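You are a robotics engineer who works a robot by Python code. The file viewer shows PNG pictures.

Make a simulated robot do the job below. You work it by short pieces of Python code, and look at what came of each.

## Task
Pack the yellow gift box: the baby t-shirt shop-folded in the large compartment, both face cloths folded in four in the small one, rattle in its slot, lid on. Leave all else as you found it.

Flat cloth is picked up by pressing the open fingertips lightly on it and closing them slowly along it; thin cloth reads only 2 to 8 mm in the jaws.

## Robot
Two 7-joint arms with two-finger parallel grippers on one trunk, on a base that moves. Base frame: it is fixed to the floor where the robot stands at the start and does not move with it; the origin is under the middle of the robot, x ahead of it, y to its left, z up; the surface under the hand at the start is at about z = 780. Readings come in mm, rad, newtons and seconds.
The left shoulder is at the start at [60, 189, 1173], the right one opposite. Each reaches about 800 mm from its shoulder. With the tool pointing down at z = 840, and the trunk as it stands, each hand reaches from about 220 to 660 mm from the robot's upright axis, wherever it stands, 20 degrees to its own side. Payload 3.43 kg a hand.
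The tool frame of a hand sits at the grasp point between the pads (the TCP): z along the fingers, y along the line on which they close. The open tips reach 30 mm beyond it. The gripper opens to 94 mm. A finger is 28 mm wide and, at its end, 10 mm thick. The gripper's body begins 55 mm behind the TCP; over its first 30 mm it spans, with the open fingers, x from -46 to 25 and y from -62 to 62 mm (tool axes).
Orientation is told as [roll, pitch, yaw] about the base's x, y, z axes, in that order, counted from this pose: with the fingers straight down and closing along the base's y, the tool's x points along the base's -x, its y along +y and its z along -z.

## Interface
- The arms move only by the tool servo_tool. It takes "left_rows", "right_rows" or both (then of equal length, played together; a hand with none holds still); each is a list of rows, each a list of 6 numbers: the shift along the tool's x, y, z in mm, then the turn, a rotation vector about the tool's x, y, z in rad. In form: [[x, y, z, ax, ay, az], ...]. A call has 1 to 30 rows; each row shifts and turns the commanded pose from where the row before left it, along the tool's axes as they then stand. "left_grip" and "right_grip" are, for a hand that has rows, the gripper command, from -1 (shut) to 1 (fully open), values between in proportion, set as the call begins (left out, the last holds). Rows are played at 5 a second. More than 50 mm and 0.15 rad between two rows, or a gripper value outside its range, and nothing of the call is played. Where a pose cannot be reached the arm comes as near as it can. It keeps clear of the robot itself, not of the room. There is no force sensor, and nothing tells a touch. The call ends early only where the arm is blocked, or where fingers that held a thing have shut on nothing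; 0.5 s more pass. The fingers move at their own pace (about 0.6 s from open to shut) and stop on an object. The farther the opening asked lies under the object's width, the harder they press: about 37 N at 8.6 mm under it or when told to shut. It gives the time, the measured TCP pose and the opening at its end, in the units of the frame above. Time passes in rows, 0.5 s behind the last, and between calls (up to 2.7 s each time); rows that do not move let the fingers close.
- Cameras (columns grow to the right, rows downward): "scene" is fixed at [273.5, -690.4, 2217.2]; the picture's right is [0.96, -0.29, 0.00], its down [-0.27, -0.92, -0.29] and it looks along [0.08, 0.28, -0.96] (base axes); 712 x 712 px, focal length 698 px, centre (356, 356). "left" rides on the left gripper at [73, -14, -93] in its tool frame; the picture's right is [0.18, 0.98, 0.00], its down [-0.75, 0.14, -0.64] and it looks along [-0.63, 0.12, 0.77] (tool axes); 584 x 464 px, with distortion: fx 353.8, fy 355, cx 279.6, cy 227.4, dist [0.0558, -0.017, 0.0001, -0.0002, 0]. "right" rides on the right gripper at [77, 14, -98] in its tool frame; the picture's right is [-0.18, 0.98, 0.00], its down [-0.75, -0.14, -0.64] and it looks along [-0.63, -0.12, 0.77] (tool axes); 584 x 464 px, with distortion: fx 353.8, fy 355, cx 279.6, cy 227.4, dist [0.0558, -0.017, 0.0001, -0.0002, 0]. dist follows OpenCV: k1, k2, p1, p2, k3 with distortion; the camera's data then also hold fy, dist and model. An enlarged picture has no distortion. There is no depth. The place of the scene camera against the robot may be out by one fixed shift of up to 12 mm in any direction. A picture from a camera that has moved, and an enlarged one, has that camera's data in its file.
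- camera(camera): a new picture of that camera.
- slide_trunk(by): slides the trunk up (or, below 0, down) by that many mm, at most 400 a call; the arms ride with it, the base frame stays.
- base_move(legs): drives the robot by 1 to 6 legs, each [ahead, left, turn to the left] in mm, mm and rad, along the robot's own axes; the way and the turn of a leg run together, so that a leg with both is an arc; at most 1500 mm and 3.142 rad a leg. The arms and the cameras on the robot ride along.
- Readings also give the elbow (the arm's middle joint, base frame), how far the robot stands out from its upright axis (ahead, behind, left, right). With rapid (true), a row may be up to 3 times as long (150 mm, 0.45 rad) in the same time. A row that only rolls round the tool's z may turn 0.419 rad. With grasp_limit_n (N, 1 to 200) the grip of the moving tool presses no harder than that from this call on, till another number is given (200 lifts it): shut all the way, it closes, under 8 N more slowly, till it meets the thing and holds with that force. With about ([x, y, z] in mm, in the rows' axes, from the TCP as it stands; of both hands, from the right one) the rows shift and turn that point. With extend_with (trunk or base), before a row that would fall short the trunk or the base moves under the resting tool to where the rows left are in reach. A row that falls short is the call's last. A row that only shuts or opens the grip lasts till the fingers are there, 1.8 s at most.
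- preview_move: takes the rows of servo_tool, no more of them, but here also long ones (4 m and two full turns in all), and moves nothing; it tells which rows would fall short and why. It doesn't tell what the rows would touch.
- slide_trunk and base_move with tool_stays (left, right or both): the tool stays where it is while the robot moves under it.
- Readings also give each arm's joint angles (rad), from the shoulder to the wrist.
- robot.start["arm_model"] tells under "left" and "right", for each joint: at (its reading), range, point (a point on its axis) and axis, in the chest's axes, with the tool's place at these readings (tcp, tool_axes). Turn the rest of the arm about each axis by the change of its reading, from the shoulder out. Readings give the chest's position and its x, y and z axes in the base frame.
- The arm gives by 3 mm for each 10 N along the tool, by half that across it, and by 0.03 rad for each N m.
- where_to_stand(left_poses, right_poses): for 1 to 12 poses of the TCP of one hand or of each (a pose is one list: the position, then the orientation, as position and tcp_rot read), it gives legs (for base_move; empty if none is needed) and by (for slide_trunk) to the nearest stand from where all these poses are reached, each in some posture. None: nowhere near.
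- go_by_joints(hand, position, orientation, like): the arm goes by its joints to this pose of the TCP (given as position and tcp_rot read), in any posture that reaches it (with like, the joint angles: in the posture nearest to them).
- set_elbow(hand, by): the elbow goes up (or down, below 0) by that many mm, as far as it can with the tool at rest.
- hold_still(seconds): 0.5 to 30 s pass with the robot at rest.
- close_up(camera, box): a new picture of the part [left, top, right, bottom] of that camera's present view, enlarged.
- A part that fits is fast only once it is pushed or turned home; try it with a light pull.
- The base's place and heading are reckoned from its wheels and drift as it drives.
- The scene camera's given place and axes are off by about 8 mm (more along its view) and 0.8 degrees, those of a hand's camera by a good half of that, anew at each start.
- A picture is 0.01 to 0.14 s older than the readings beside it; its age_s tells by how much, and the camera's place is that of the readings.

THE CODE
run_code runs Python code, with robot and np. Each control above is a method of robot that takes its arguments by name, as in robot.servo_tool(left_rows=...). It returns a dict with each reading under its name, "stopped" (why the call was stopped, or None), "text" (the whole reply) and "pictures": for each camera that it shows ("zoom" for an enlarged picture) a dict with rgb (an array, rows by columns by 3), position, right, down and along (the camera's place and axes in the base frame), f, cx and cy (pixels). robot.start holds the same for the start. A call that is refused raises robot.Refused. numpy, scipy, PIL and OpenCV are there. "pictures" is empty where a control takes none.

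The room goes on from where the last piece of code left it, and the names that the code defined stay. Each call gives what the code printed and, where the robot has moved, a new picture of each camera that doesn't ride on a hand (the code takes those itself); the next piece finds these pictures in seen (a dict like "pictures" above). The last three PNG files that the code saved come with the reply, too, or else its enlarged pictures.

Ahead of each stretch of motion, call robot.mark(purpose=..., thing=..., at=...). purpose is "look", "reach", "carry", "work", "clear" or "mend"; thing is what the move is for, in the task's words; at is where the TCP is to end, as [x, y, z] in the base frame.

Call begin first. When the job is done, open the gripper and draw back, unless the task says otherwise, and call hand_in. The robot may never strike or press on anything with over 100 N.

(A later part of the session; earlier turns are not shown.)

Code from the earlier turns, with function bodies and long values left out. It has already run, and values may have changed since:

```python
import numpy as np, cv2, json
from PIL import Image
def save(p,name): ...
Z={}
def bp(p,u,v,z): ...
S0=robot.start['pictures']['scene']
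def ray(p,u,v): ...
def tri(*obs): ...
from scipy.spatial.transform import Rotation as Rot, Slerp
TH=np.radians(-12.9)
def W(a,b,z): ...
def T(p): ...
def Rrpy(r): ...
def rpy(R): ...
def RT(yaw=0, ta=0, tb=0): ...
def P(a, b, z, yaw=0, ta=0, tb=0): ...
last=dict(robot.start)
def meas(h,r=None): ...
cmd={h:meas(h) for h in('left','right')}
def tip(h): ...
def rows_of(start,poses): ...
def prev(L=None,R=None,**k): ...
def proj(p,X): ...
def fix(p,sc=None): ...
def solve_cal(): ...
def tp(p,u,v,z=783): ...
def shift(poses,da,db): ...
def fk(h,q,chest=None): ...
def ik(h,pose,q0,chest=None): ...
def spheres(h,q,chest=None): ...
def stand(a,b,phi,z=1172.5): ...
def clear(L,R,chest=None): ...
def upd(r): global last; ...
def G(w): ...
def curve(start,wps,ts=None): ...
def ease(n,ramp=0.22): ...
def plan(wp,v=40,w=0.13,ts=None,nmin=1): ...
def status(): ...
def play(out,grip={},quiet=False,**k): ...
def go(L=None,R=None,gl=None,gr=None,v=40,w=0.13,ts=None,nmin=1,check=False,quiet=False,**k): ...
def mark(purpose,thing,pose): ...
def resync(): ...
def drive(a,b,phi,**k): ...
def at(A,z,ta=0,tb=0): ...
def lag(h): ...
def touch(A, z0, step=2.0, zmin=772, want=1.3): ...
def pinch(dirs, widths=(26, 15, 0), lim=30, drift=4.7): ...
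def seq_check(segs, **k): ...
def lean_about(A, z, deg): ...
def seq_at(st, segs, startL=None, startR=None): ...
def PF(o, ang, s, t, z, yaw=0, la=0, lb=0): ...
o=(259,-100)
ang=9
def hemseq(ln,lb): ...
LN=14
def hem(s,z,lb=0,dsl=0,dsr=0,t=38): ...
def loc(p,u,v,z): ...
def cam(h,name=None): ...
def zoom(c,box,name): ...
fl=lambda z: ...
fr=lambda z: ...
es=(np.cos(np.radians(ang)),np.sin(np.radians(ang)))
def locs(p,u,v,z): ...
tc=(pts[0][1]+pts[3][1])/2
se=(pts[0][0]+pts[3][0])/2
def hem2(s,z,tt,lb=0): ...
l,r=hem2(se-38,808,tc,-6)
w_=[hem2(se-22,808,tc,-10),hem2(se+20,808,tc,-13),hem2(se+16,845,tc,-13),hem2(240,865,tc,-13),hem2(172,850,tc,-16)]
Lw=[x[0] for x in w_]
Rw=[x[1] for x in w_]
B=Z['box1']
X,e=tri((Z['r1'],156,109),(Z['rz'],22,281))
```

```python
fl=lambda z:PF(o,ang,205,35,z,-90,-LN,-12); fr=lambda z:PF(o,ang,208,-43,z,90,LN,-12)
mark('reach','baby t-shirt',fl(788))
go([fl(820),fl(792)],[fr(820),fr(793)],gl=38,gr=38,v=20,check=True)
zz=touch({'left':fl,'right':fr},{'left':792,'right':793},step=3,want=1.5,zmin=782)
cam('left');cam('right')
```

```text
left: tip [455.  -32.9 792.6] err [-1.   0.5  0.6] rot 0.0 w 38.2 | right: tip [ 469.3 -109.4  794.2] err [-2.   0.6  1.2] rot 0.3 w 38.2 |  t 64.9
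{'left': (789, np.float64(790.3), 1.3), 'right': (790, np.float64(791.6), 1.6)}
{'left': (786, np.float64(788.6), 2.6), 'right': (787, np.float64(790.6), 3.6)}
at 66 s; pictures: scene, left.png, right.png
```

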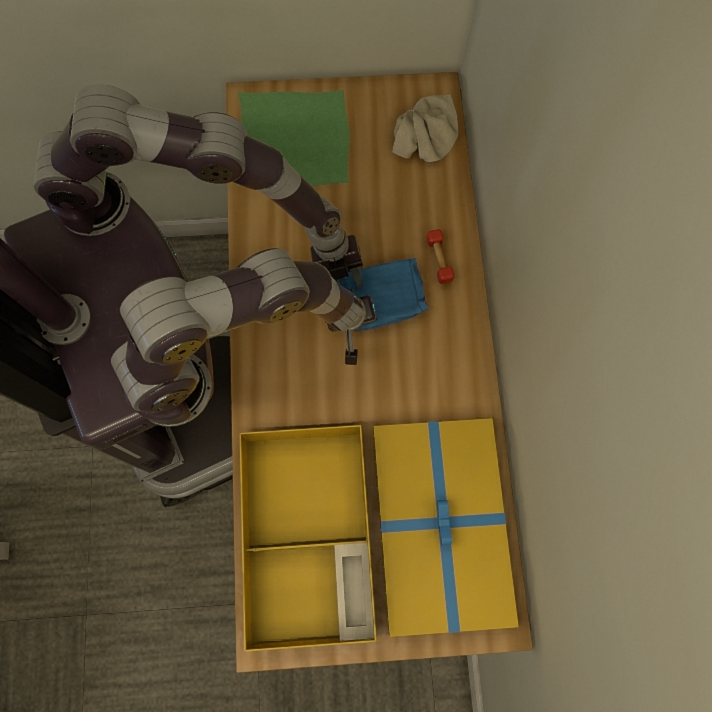

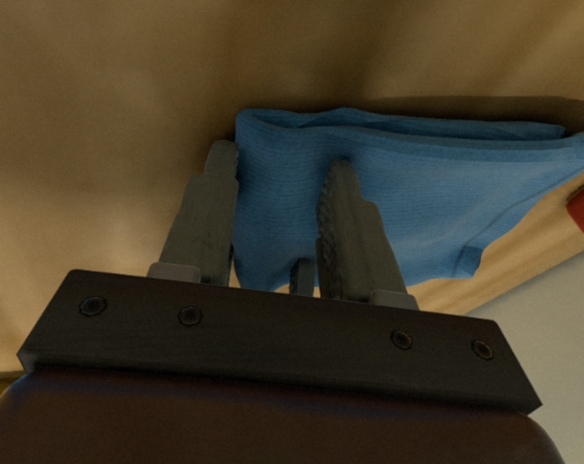

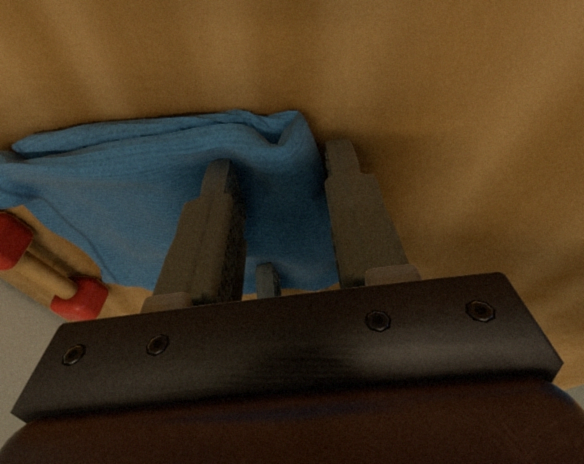

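```python
def pinch3(dirs,widths,drifts,lim=30):
    for w_,d in zip(widths,drifts):
        out={h:[(cmd[h][0]+np.array(dirs[h])*d*s,cmd[h][1]) for s in (0.5,1)] for h in dirs}
        play(out,{h:w_ for h in dirs},grasp_limit_n=lim)
d=W(es[0],es[1],0.12)
pinch3({'left':d,'right':d},(26,0),(6,7),lim=35)
cam('left');cam('right')
```

```text
left: tip [460.2 -31.7 788.5] err [-1.7  0.8  1.8] rot 0.2 w 26.1 | right: tip [ 475.  -108.3  791.1] err [-2.1  0.8  3.4] rot 0.3 w 25.7 |  t 67.1
left: tip [467.6 -30.4 790.4] err [-1.2  1.1  2.8] rot 0.3 w 8.6 | right: tip [ 482.8 -106.5  792.8] err [-1.2  1.2  4.2] rot 0.3 w 9.8 |  t 68.4
at 69 s; pictures: scene, left.png, right.png
```

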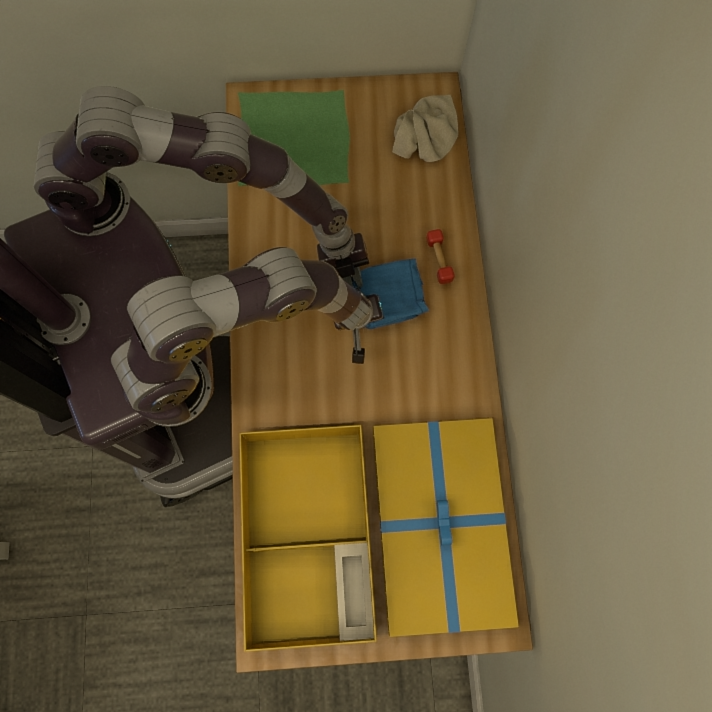

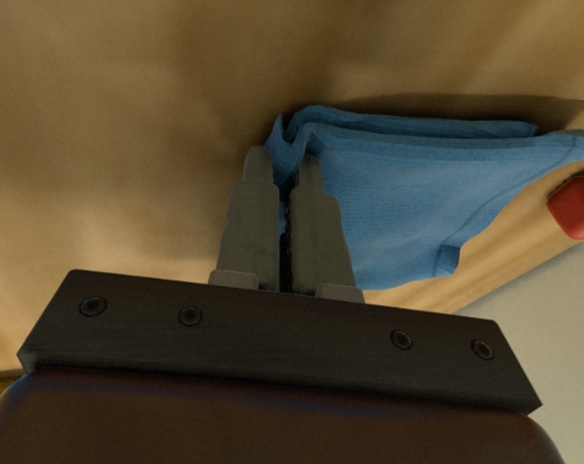

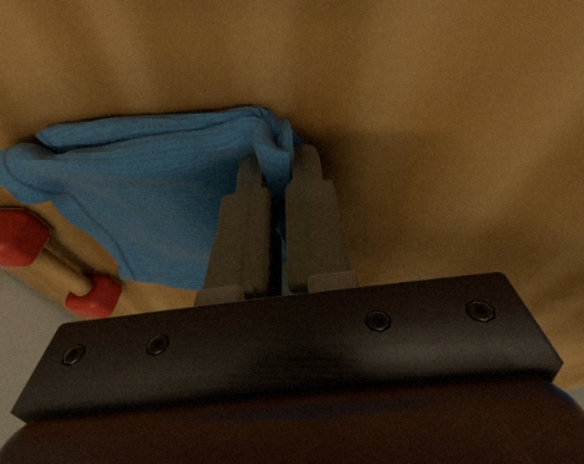

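```python
def pair(a,b,z,an,lb=0,sep=39,ln=LN): return PF((a,b),an,-1.5,sep,z,-90,-ln,lb),PF((a,b),an,1.5,-sep,z+1.5,90,ln,lb)
def unz(w_): return [x[0] for x in w_],[x[1] for x in w_]
S2=(-25,-472,0)
lay=[pair(260,-474,1050,0,-8),pair(260,-474,945,0,-8),pair(288,-474,915,0,-5),pair(347,-474,860,0,0),pair(405,-474,808,0,5)]
def carry_pose(st,pose):
    x,y,th=last['robot x, y, heading']; Q=Rot.from_euler('z',th-(TH+np.radians(st[2]))).as_matrix(); oo=W(st[0],st[1],0); c=np.array([x,y,0])
    return (c+Q@(pose[0]-oo),Q@pose[1])
top=pair(330,-474,1050,0,-8)
up=[(PF(o,ang,228,35,850,-90,-LN,-12),PF(o,ang,231,-43,851.5,90,LN,-12)),(PF(o,ang,240,35,950,-90,-LN,-12),PF(o,ang,243,-43,951.5,90,LN,-12)),(carry_pose(S2,top[0]),carry_pose(S2,top[1]))]
seq_check([unz(up),unz([(carry_pose(S2,l),carry_pose(S2,r)) for l,r in lay])])
```

```text
20 every row is in reach
[36, 36, 36, 36, 36, 36, 36, 36, 36, 36, 36, 36, 36, 36, 36, 36, 36, 36, 36, 36]
at 69 s; pictures: scene
```

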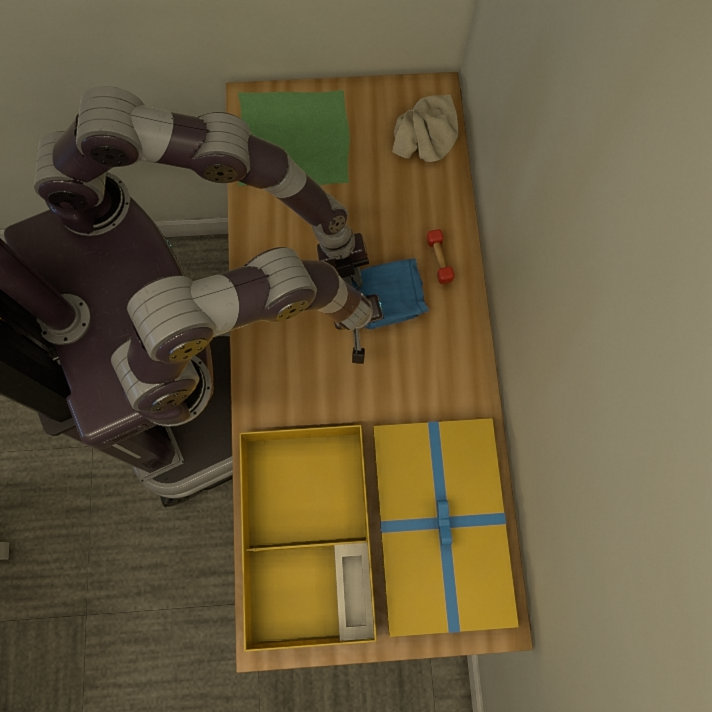

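```python
mark('carry','baby t-shirt',lay[-1][0])
go(*unz(up),v=28,check=True)
cam('left');cam('right');zoom('scene',[240,190,480,410],'shirt2')
```

```text
left: tip [ 321.4    3.3 1051.3] err [-1.7  0.4  1.3] rot 0.4 w 8.6 | right: tip [ 353.7  -66.9 1052.3] err [-2.2  0.8  0.8] rot 0.3 w 9.4 |  t 73.1
at 74 s; pictures: scene, left.png, right.png, shirt2.png
```

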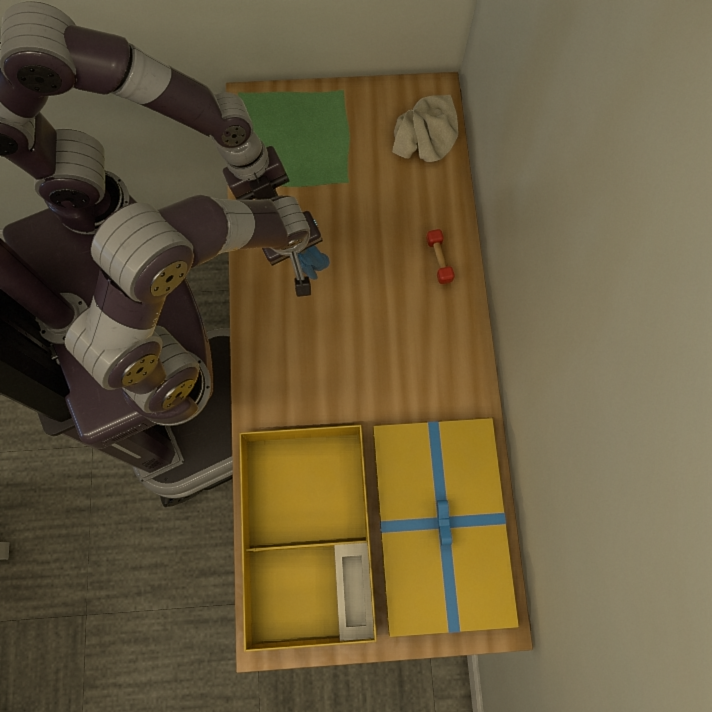

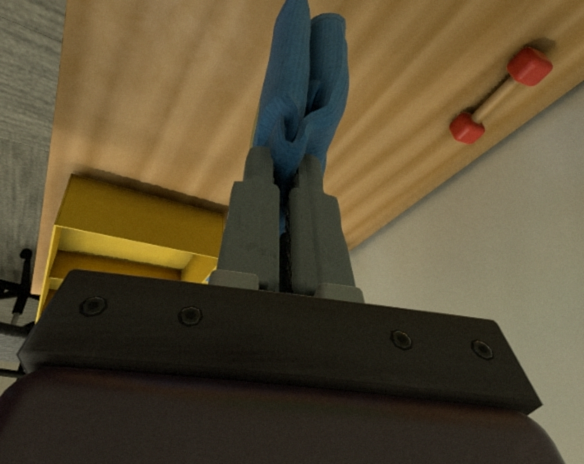

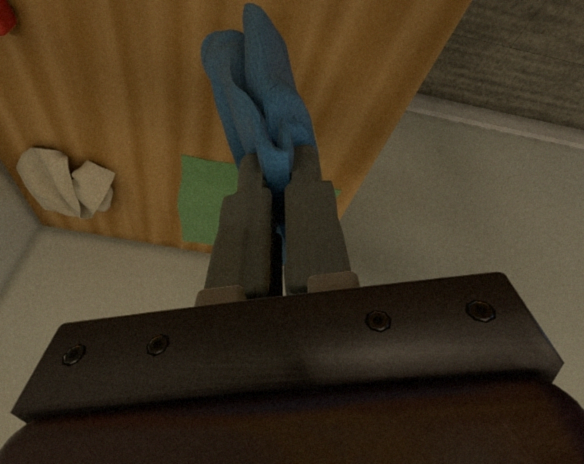

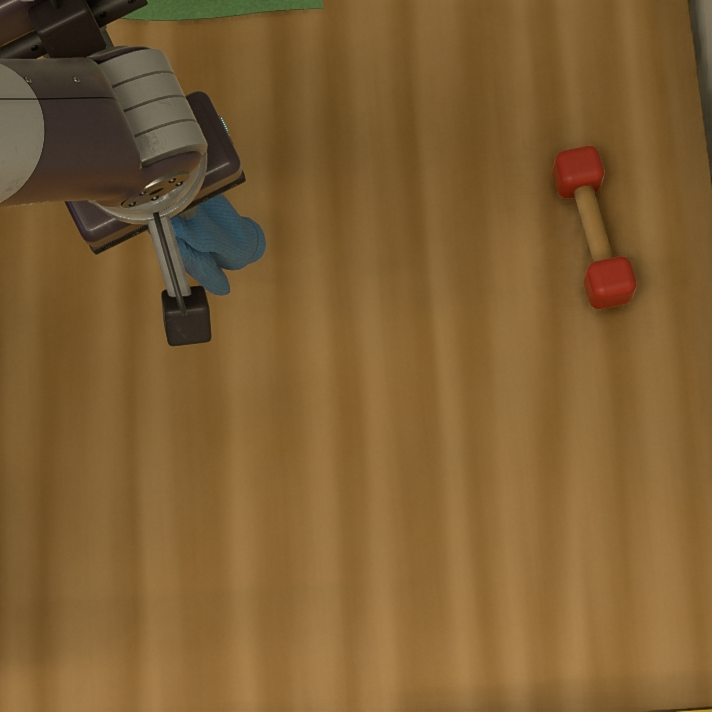

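```python
for uv in [(27,255),(10,290),(20,330),(15,378)]: print(uv,tp(Z['left'],*uv,60))
print(tp(S0,5,550,50),tp(S0,5,550,450))
zoom('left',[0,200,140,420],'a')
```

```text
(27, 255) [  116.6 -1963.5    60. ]
(10, 290) [   65.1 -2429.1    60. ]
(20, 330) [  155. -3113.    60.]
(15, 378) [  199.5 -4498.7    60. ]
[-606.  -526.2   50. ] [-416.1 -543.2  450. ]
at 74 s; pictures: a.png
```

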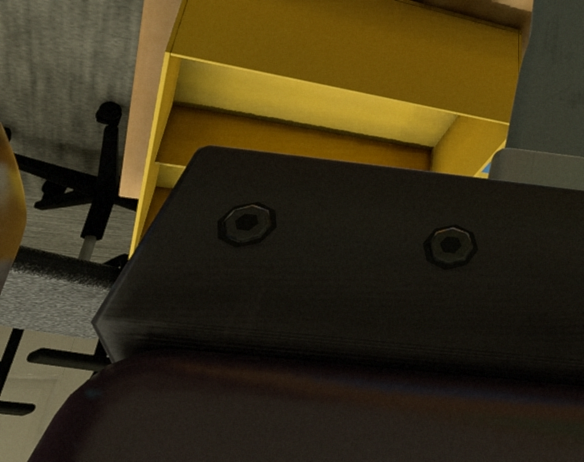

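```python
drive(*S2); status()
cam('left');cam('right');zoom('scene',[225,380,465,660],'a')
```

```text
base [ -27.2 -466.4    0. ] -0.10614194946968702 None
left: tip [ 324.5 -427.2 1051.7] err [0. 0. 0.] rot 0.0 w 8.6 | right: tip [ 326.8 -504.2 1052.5] err [0. 0. 0.] rot 0.0 w 9.4 |  t 76.0
at 77 s; pictures: scene, left.png, right.png, a.png
```

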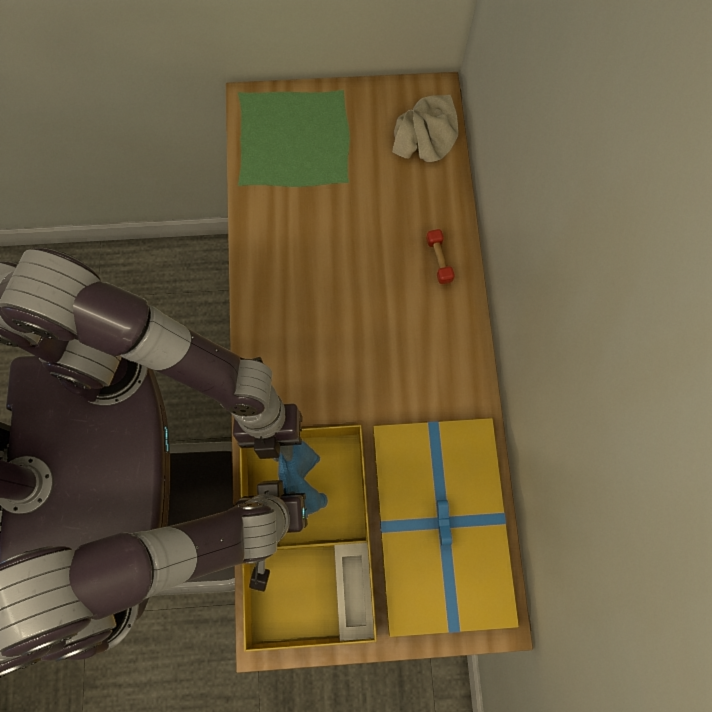

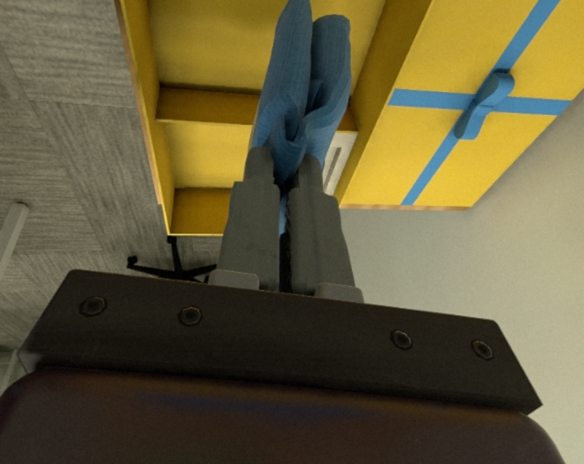

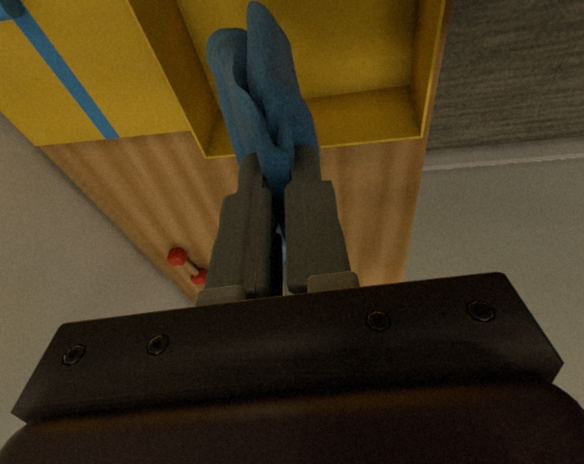

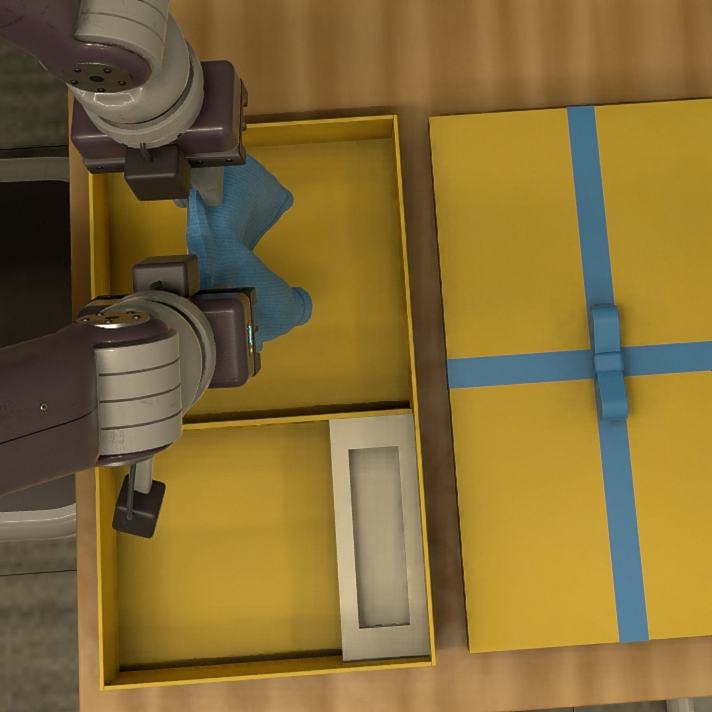

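```python
for uv,z in [((421,137),870),((206,157),870),((447,0),870),((131,0),870),((410,87),784)]: print('R',uv,tp(Z['right'],*uv,z))
for uv,z in [((168,234),870),((118,0),870),((157,120),841),((250,125),841),((160,86),784),((435,0),870),((338,205),870),((355,132),841)]: print('L',uv,tp(Z['left'],*uv,z))
X,e=tri((Z['left'],300,-3),(Z['right'],254,3));print(T(X),e)
print(last['left_joint angles'],last['right_joint angles'])
```

```text
R (421, 137) [ 231.7 -353.3  870. ]
R (206, 157) [ 459.9 -349.7  870. ]
R (447, 0) [ 231.2 -475.8  870. ]
R (131, 0) [ 459.3 -509.8  870. ]
R (410, 87) [ 232.6 -350.4  784. ]
L (168, 234) [ 245.9 -740.9  870. ]
L (118, 0) [ 235.3 -455.7  870. ]
L (157, 120) [ 245.3 -577.1  841. ]
L (250, 125) [ 340.  -573.2  841. ]
L (160, 86) [ 243.4 -576.7  784. ]
L (435, 0) [ 461.1 -424.8  870. ]
L (338, 205) [ 463.9 -666.   870. ]
L (355, 132) [ 459.1 -571.3  841. ]
[ 380.5 -465.1  795. ] [3.9082987944792733, 3.9082987944792653]
[-0.354, -0.278, 0.796, 1.874, 0.344, 0.559, -1.508] [-0.335, -0.084, 0.49, 2.063, 0.407, 0.494, -1.593]
at 77 s; pictures: none, as the robot has not moved
```

```python
lay=[pair(275,-464,1010,0,-8),pair(262,-464,955,0,-8),pair(296,-464,918,0,-5),pair(354,-464,864,0,0),pair(412,-464,812,0,5)]
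go(*unz(lay),v=18,check=True)
cam('left');cam('right');zoom('scene',[225,400,405,580],'a')
```

```text
left: tip [ 411.6 -424.9  812.8] err [0.9 0.2 0.8] rot 0.5 w 8.2 | right: tip [ 414.8 -502.4  813.5] err [1.3 0.7 0. ] rot 0.1 w 9.4 |  t 85.8
at 87 s; pictures: scene, left.png, right.png, a.png
```

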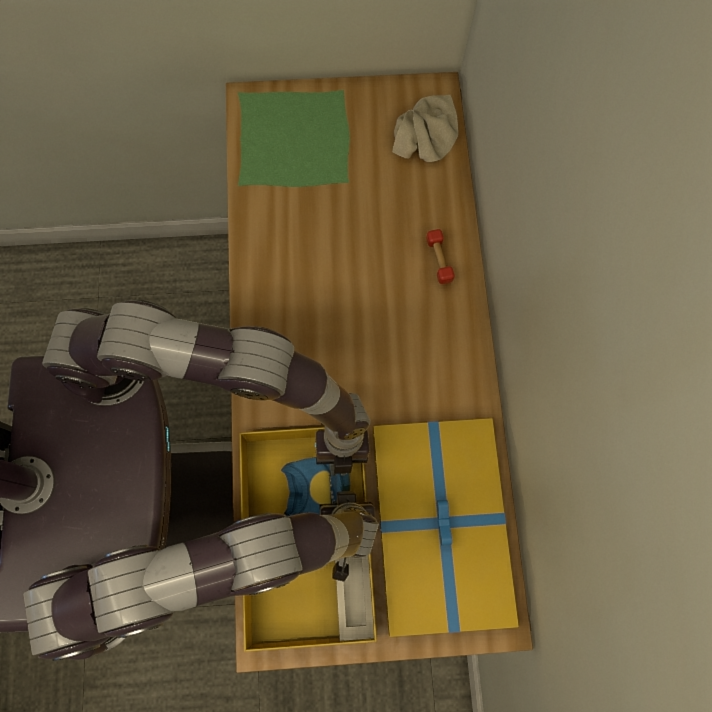

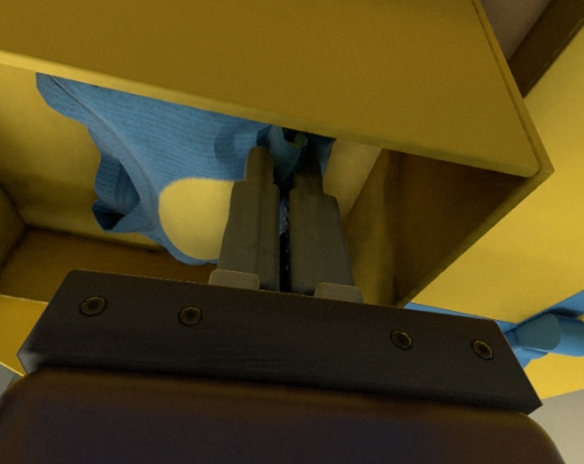

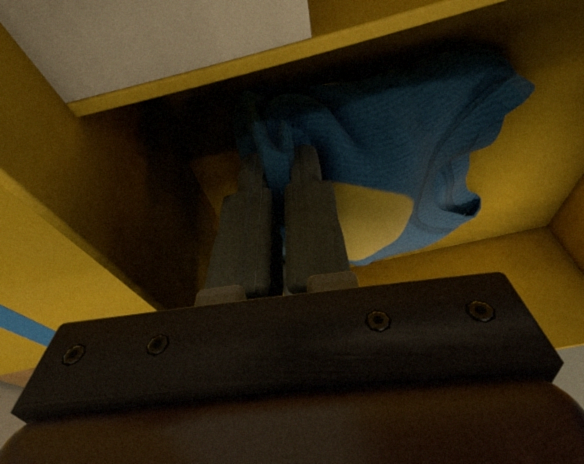

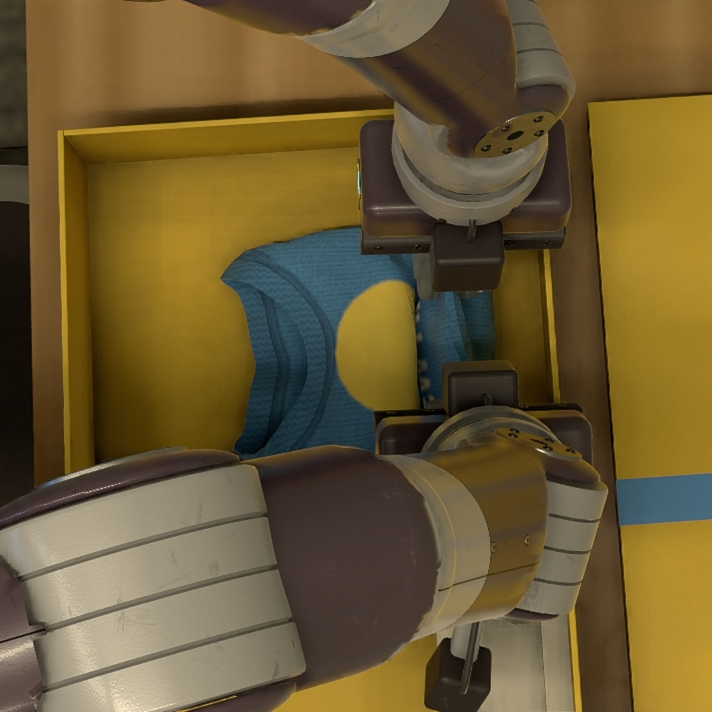

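```python
for uv,z in [((222,278),795),((250,370),795),((335,345),800),((415,340),800),((494,330),795),((62,132),870),((550,250),870),((90,165),784)]: print('S',uv,tp(Z['a'],*uv,z))
for uv,z in [((535,86),795),((480,207),795),((413,200),800),((500,0),841),((548,227),784),((193,165),784)]: print('R',uv,tp(Z['right'],*uv,z))
for uv,z in [((36,78),795),((94,208),795),((160,200),800),((553,170),870),((397,305),870)]: print('L',uv,tp(Z['left'],*uv,z))
def bright(p,name,g=0.55):
    a=(np.asarray(p['rgb'])/255.)**g; Image.fromarray((a*255).astype(np.uint8)).save(name)
bright(zoom('right',[180,30,550,290],'b'),'b.png');bright(zoom('left',[20,60,380,290],'c'),'c.png')
```

```text
S (222, 278) [ 292.1 -436.4  795. ]
S (250, 370) [ 304.7 -483.7  795. ]
S (335, 345) [ 348.5 -474.3  800. ]
S (415, 340) [ 389.1 -474.4  800. ]
S (494, 330) [ 429.4 -471.3  795. ]
S (62, 132) [ 222.8 -369.7  870. ]
S (550, 250) [ 458.6 -442.4  870. ]
S (90, 165) [ 224.3 -372.1  784. ]
R (535, 86) [ 303.5 -500.8  795. ]
R (480, 207) [ 304.  -419.1  795. ]
R (413, 200) [ 349.3 -447.2  800. ]
R (500, 0) [ 359.8 -565.6  841. ]
R (548, 227) [ 234.3 -357.6  784. ]
R (193, 165) [ 458.4 -492.8  784. ]
L (36, 78) [ 312.1 -422.8  795. ]
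L (94, 208) [ 314.8 -504.1  795. ]
L (160, 200) [ 356.6 -476.7  800. ]
L (553, 170) [ 449.2 -356.1  870. ]
L (397, 305) [ 448.9 -407.2  870. ]
at 88 s; pictures: b.png, c.png
```

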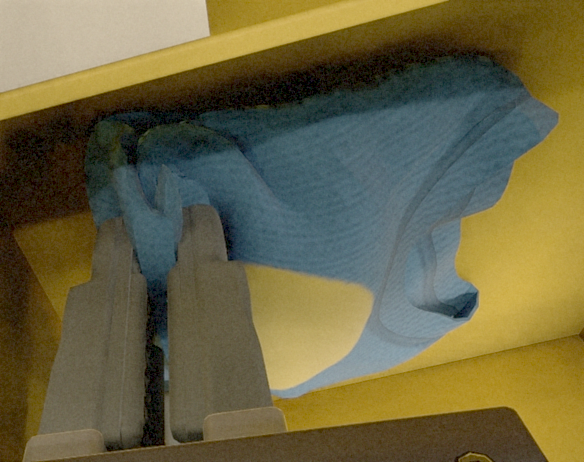

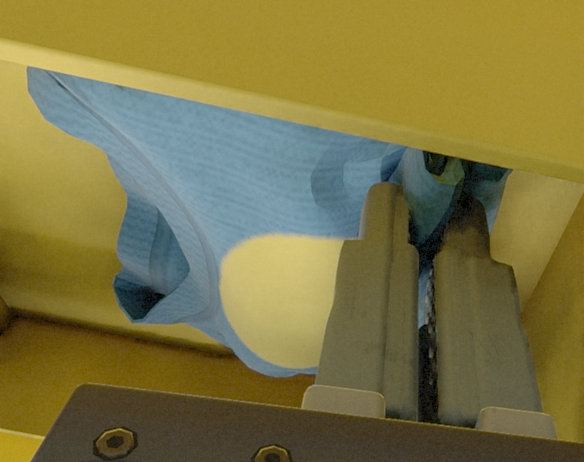

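```python
up=[pair(350,-462,885,0,3),pair(275,-462,950,0,5),pair(252,-462,952,0,6)]
mark('mend','baby t-shirt',pair(385,-462,812,0,8)[0])
go(*unz(up),v=22,check=True)
bright(cam('left'),'left.png',.7);bright(cam('right'),'right.png',.7);zoom('scene',[225,400,405,580],'a')
```

```text
left: tip [ 251.6 -422.8  952.1] err [1.1 0.2 0.2] rot 0.2 w 8.2 | right: tip [ 254.  -500.9  953.1] err [ 0.4  0.1 -0.3] rot 0.2 w 9.0 |  t 92.4
at 93 s; pictures: scene, left.png, right.png, a.png
```

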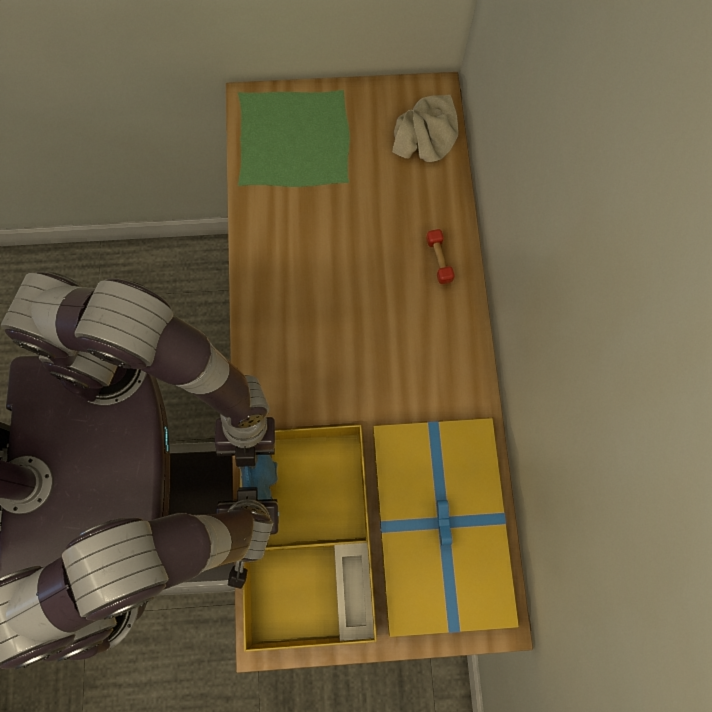

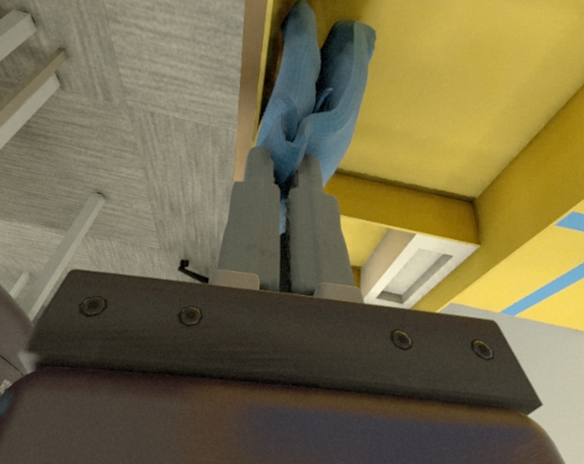

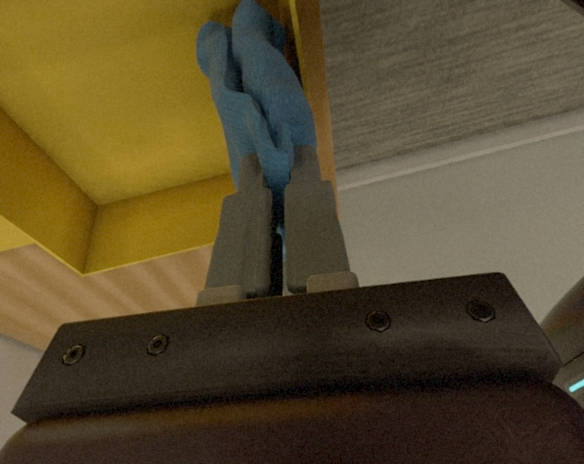

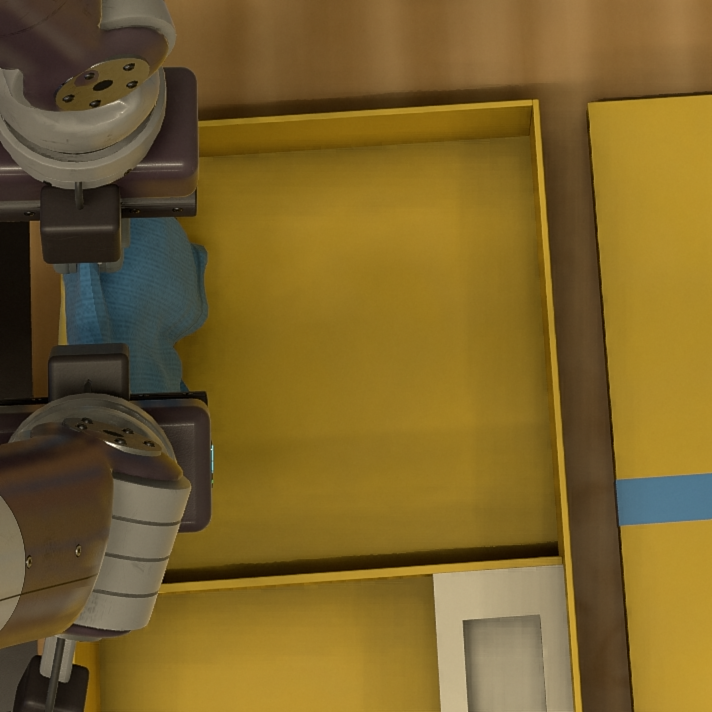

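```python
go(*unz([pair(256,-462,936,0,6),pair(282,-462,912,0,6),pair(318,-462,874,0,6)]),v=14,check=True)
bright(cam('left'),'left.png',.7);bright(cam('right'),'right.png',.6);zoom('scene',[225,400,405,580],'a')
```

```text
left: tip [ 317.8 -422.9  873.8] err [ 1.3  0.1 -0.1] rot 0.2 w 8.2 | right: tip [ 320.6 -500.7  875.5] err [1.  0.4 0.1] rot 0.2 w 9.0 |  t 95.0
at 96 s; pictures: scene, left.png, right.png, a.png
```

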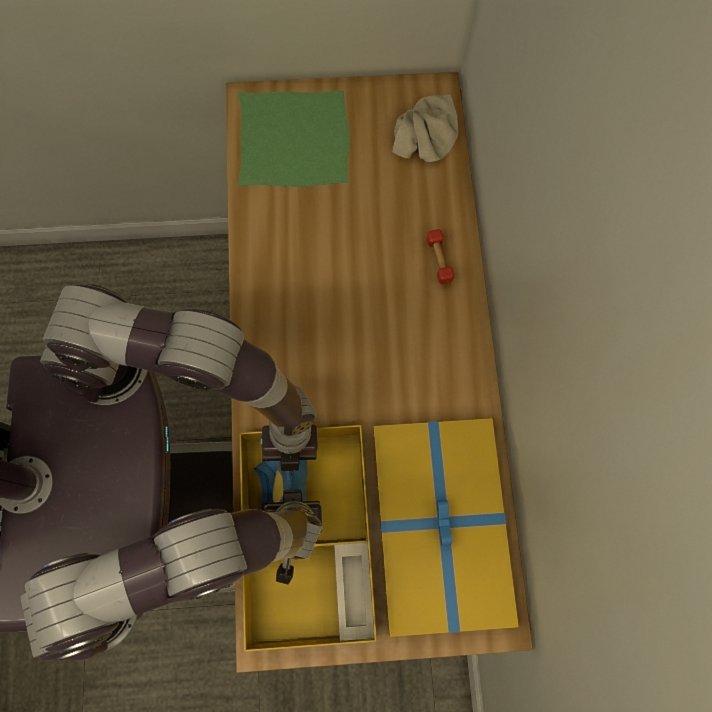

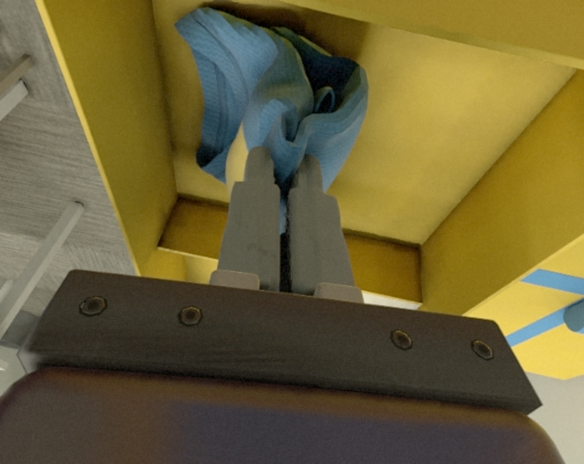

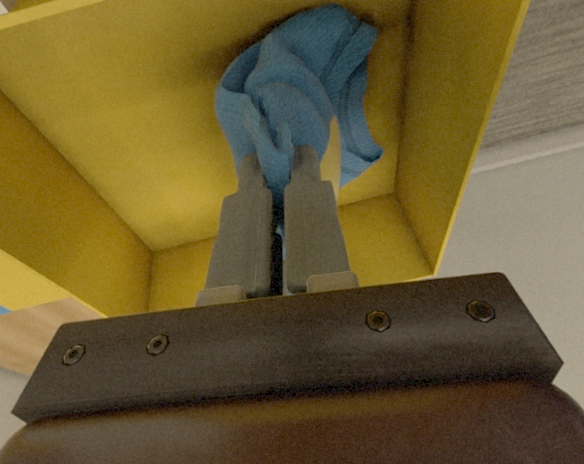

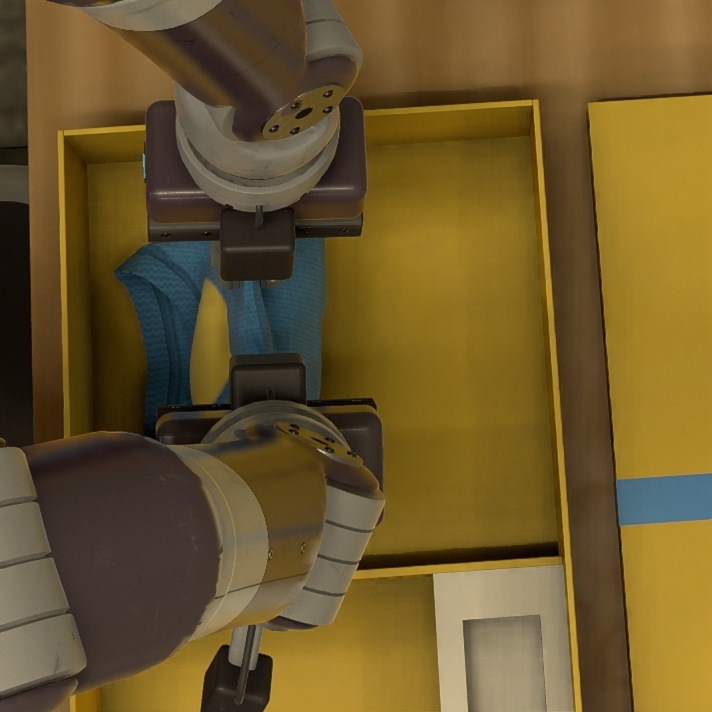

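```python
go(*unz([pair(352,-462,840,0,9),pair(380,-462,812,0,13)]),v=14,check=True)
bright(cam('left'),'left.png',.7);bright(cam('right'),'right.png',.6);zoom('scene',[225,400,405,580],'a')
```

```text
left: tip [ 379.  -423.2  812.2] err [ 0.4 -0.2  0.2] rot 0.2 w 8.2 | right: tip [ 382.1 -500.9  813.5] err [0.6 0.2 0. ] rot 0.4 w 9.0 |  t 101.2
at 101 s; pictures: scene, left.png, right.png, a.png
```

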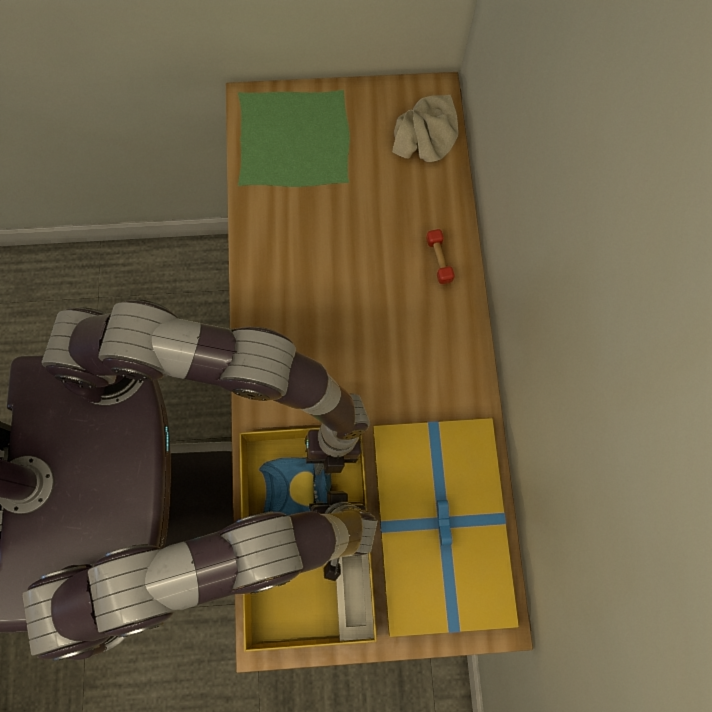

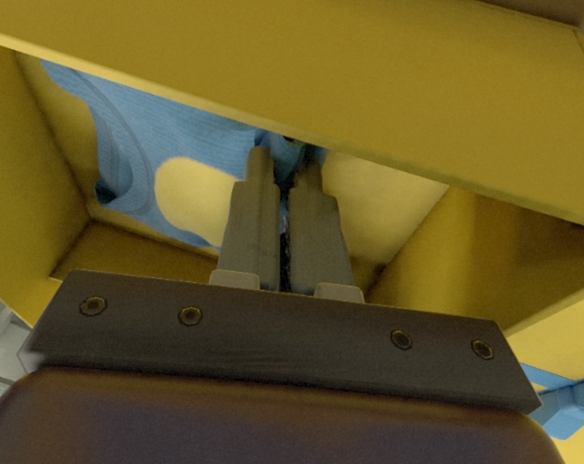

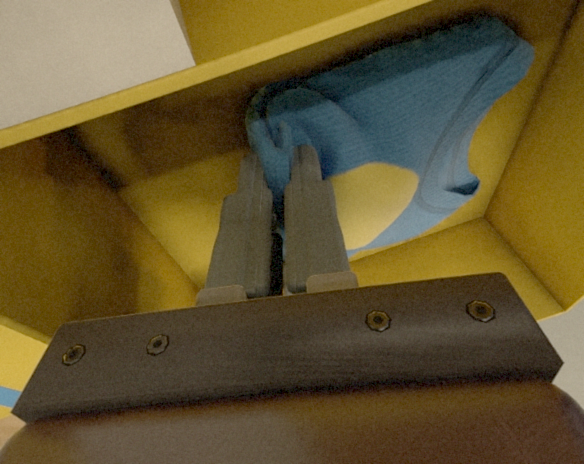

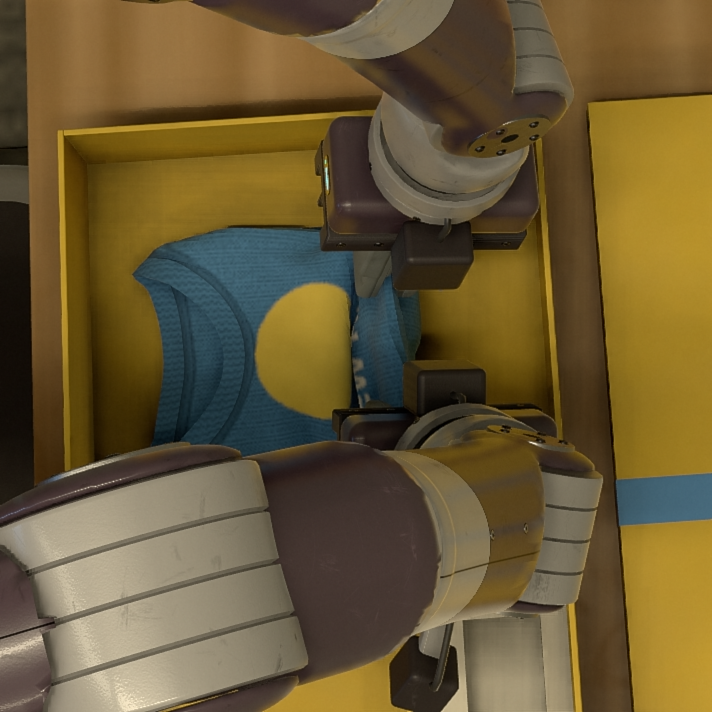

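```python
mark('clear','baby t-shirt',pair(425,-462,900,0,0)[0])
go(*unz([pair(392,-462,816,0,6)]),gl=34,gr=34,nmin=3,check=True)
bright(cam('left'),'left.png',.7);bright(cam('right'),'right.png',.6);zoom('scene',[225,400,405,580],'a')
```

```text
left: tip [ 391.7 -423.4  815.7] err [ 1.2 -0.4 -0.3] rot 0.0 w 33.9 | right: tip [ 394.8 -501.5  817. ] err [ 1.3 -0.5 -0.4] rot 0.1 w 33.9 |  t 102.7
at 103 s; pictures: scene, left.png, right.png, a.png
```

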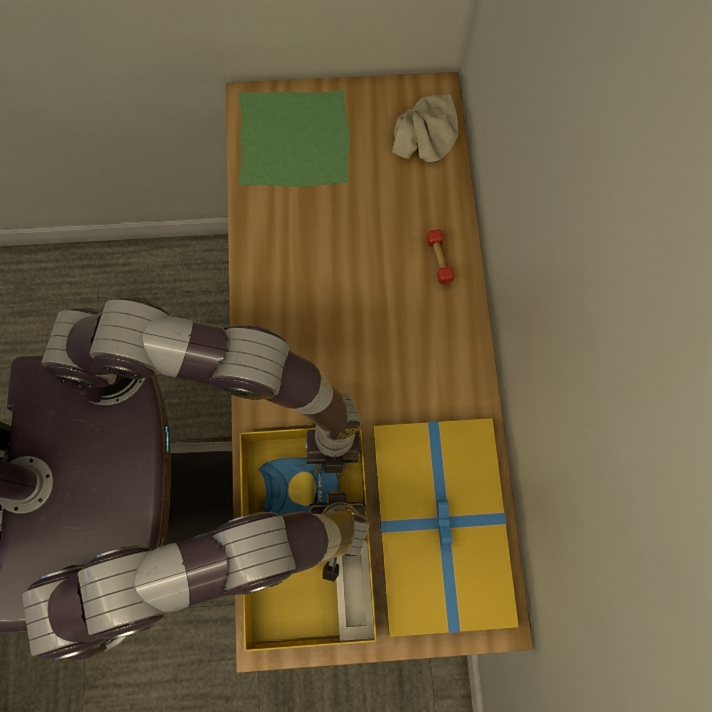

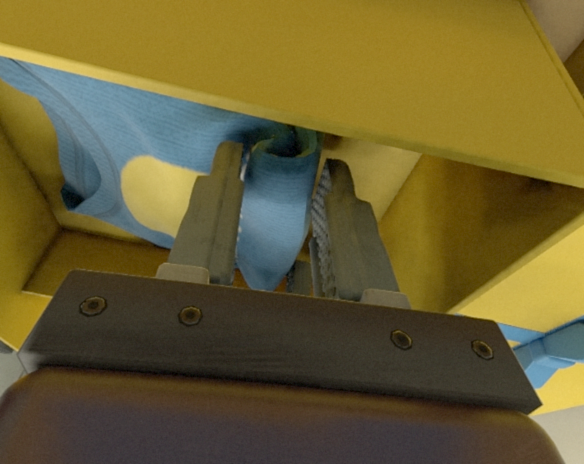

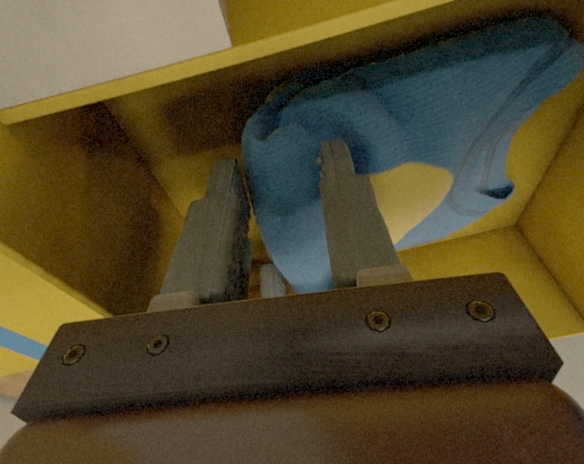

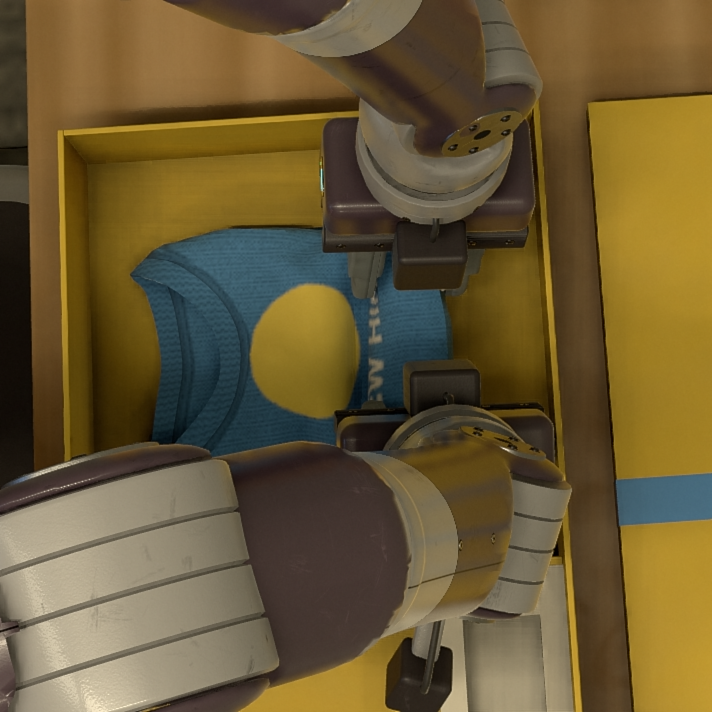

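```python
go(*unz([pair(417,-462,814,0,-3),pair(414,-462,850,0,-3),pair(390,-462,930,0,0,sep=70,ln=4)]),v=26,ts=[0,.3,.55,1],check=True)
zoom('scene',[225,400,405,580],'a')
S=seen['scene']
print('wall',[tp(S,*uv,0) for uv in [(2,246),(228,234)]], [tp(S,*uv,80) for uv in [(2,230),(228,219)]])
g=zoom('scene',[220,60,480,240],'top2')
```

```text
left: tip [ 388.9 -392.8  930.2] err [ 0.3 -0.6  0.2] rot 0.4 w 33.9 | right: tip [ 393.2 -532.6  931.5] err [ 1.6 -0.6 -0. ] rot 0.2 w 33.9 |  t 105.3
wall [array([-718.2,  496.1,    0. ]), array([ 61.1, 495. ,   0. ])] [array([-681.6,  514.9,   80. ]), array([ 74.9, 510.5,  80. ])]
at 105 s; pictures: scene, a.png, top2.png
```

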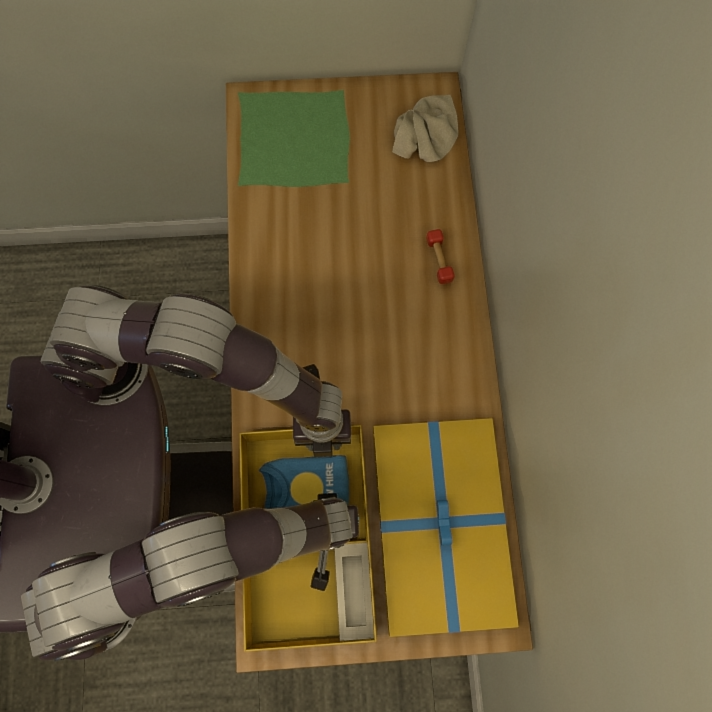

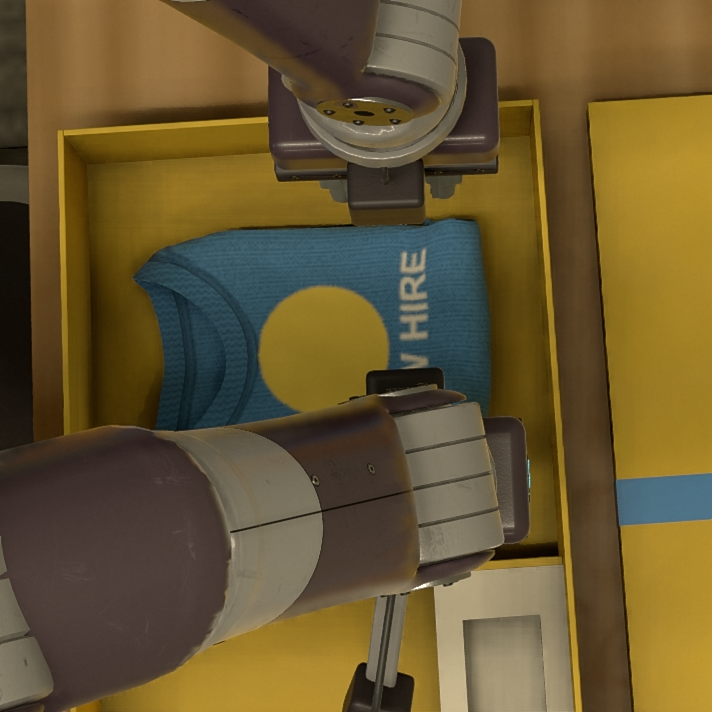

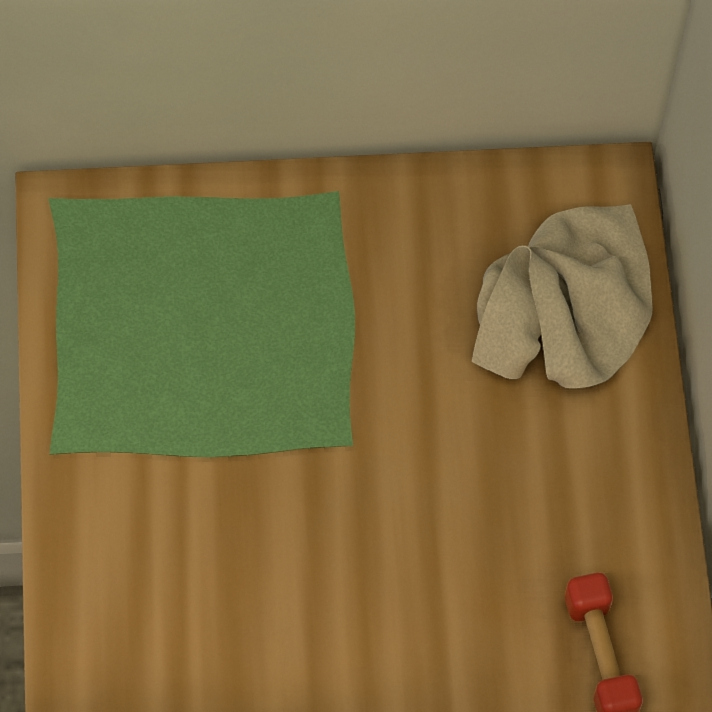

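```python
for uv in [(50,198),(339,192),(352,445),(51,453),(200,457),(355,320),(57,320),(190,196)]: print(uv,tp(Z['top2'],*uv,782))
for uv,z in [((123,513),790),((322,558),800),((537,104),785)]: print('beige',tp(Z['beige'],*uv,z))
S3=(-45,0,23)
seq_at(S3,[([P(240,232,850),P(240,232,783)],[P(445,232,850),P(445,232,785)]),([P(250,40,795)],[P(455,40,795)]),
 ([P(250,70,850),P(250,150,880),P(250,250,797,0,-10),P(250,300,795,0,8)],[P(455,70,850),P(455,150,880),P(455,250,797,0,-10),P(455,300,795,0,8)])])
```

```text
(50, 198) [217.9 475.2 782. ]
(339, 192) [471.6 466.6 782. ]
(352, 445) [468.  216.3 782. ]
(51, 453) [214.8 223.8 782. ]
(200, 457) [339.7 212.6 782. ]
(355, 320) [477.9 336.9 782. ]
(57, 320) [222.  351.9 782. ]
(190, 196) [340.6 470.1 782. ]
beige [574.2 285.2 790. ]
beige [636.3 258.5 800. ]
beige [726.5 436.8 785. ]
22 right hand would fall short: row 19, 20, 21 (row 19: joint 6 at its end (1 is at the shoulder); short by 16.0 mm and 0.017 rad; another posture of the arm reaches the last pose; with extend_with the robot looks for a place from which the rows are in reach)
[45, 36, 39, 59, 54, 45, 45, 47, 47, 38, 30, 27, 25, 27, 34, 47, 47, 47, 43, 42, 47, 47]
at 105 s; pictures: scene
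```

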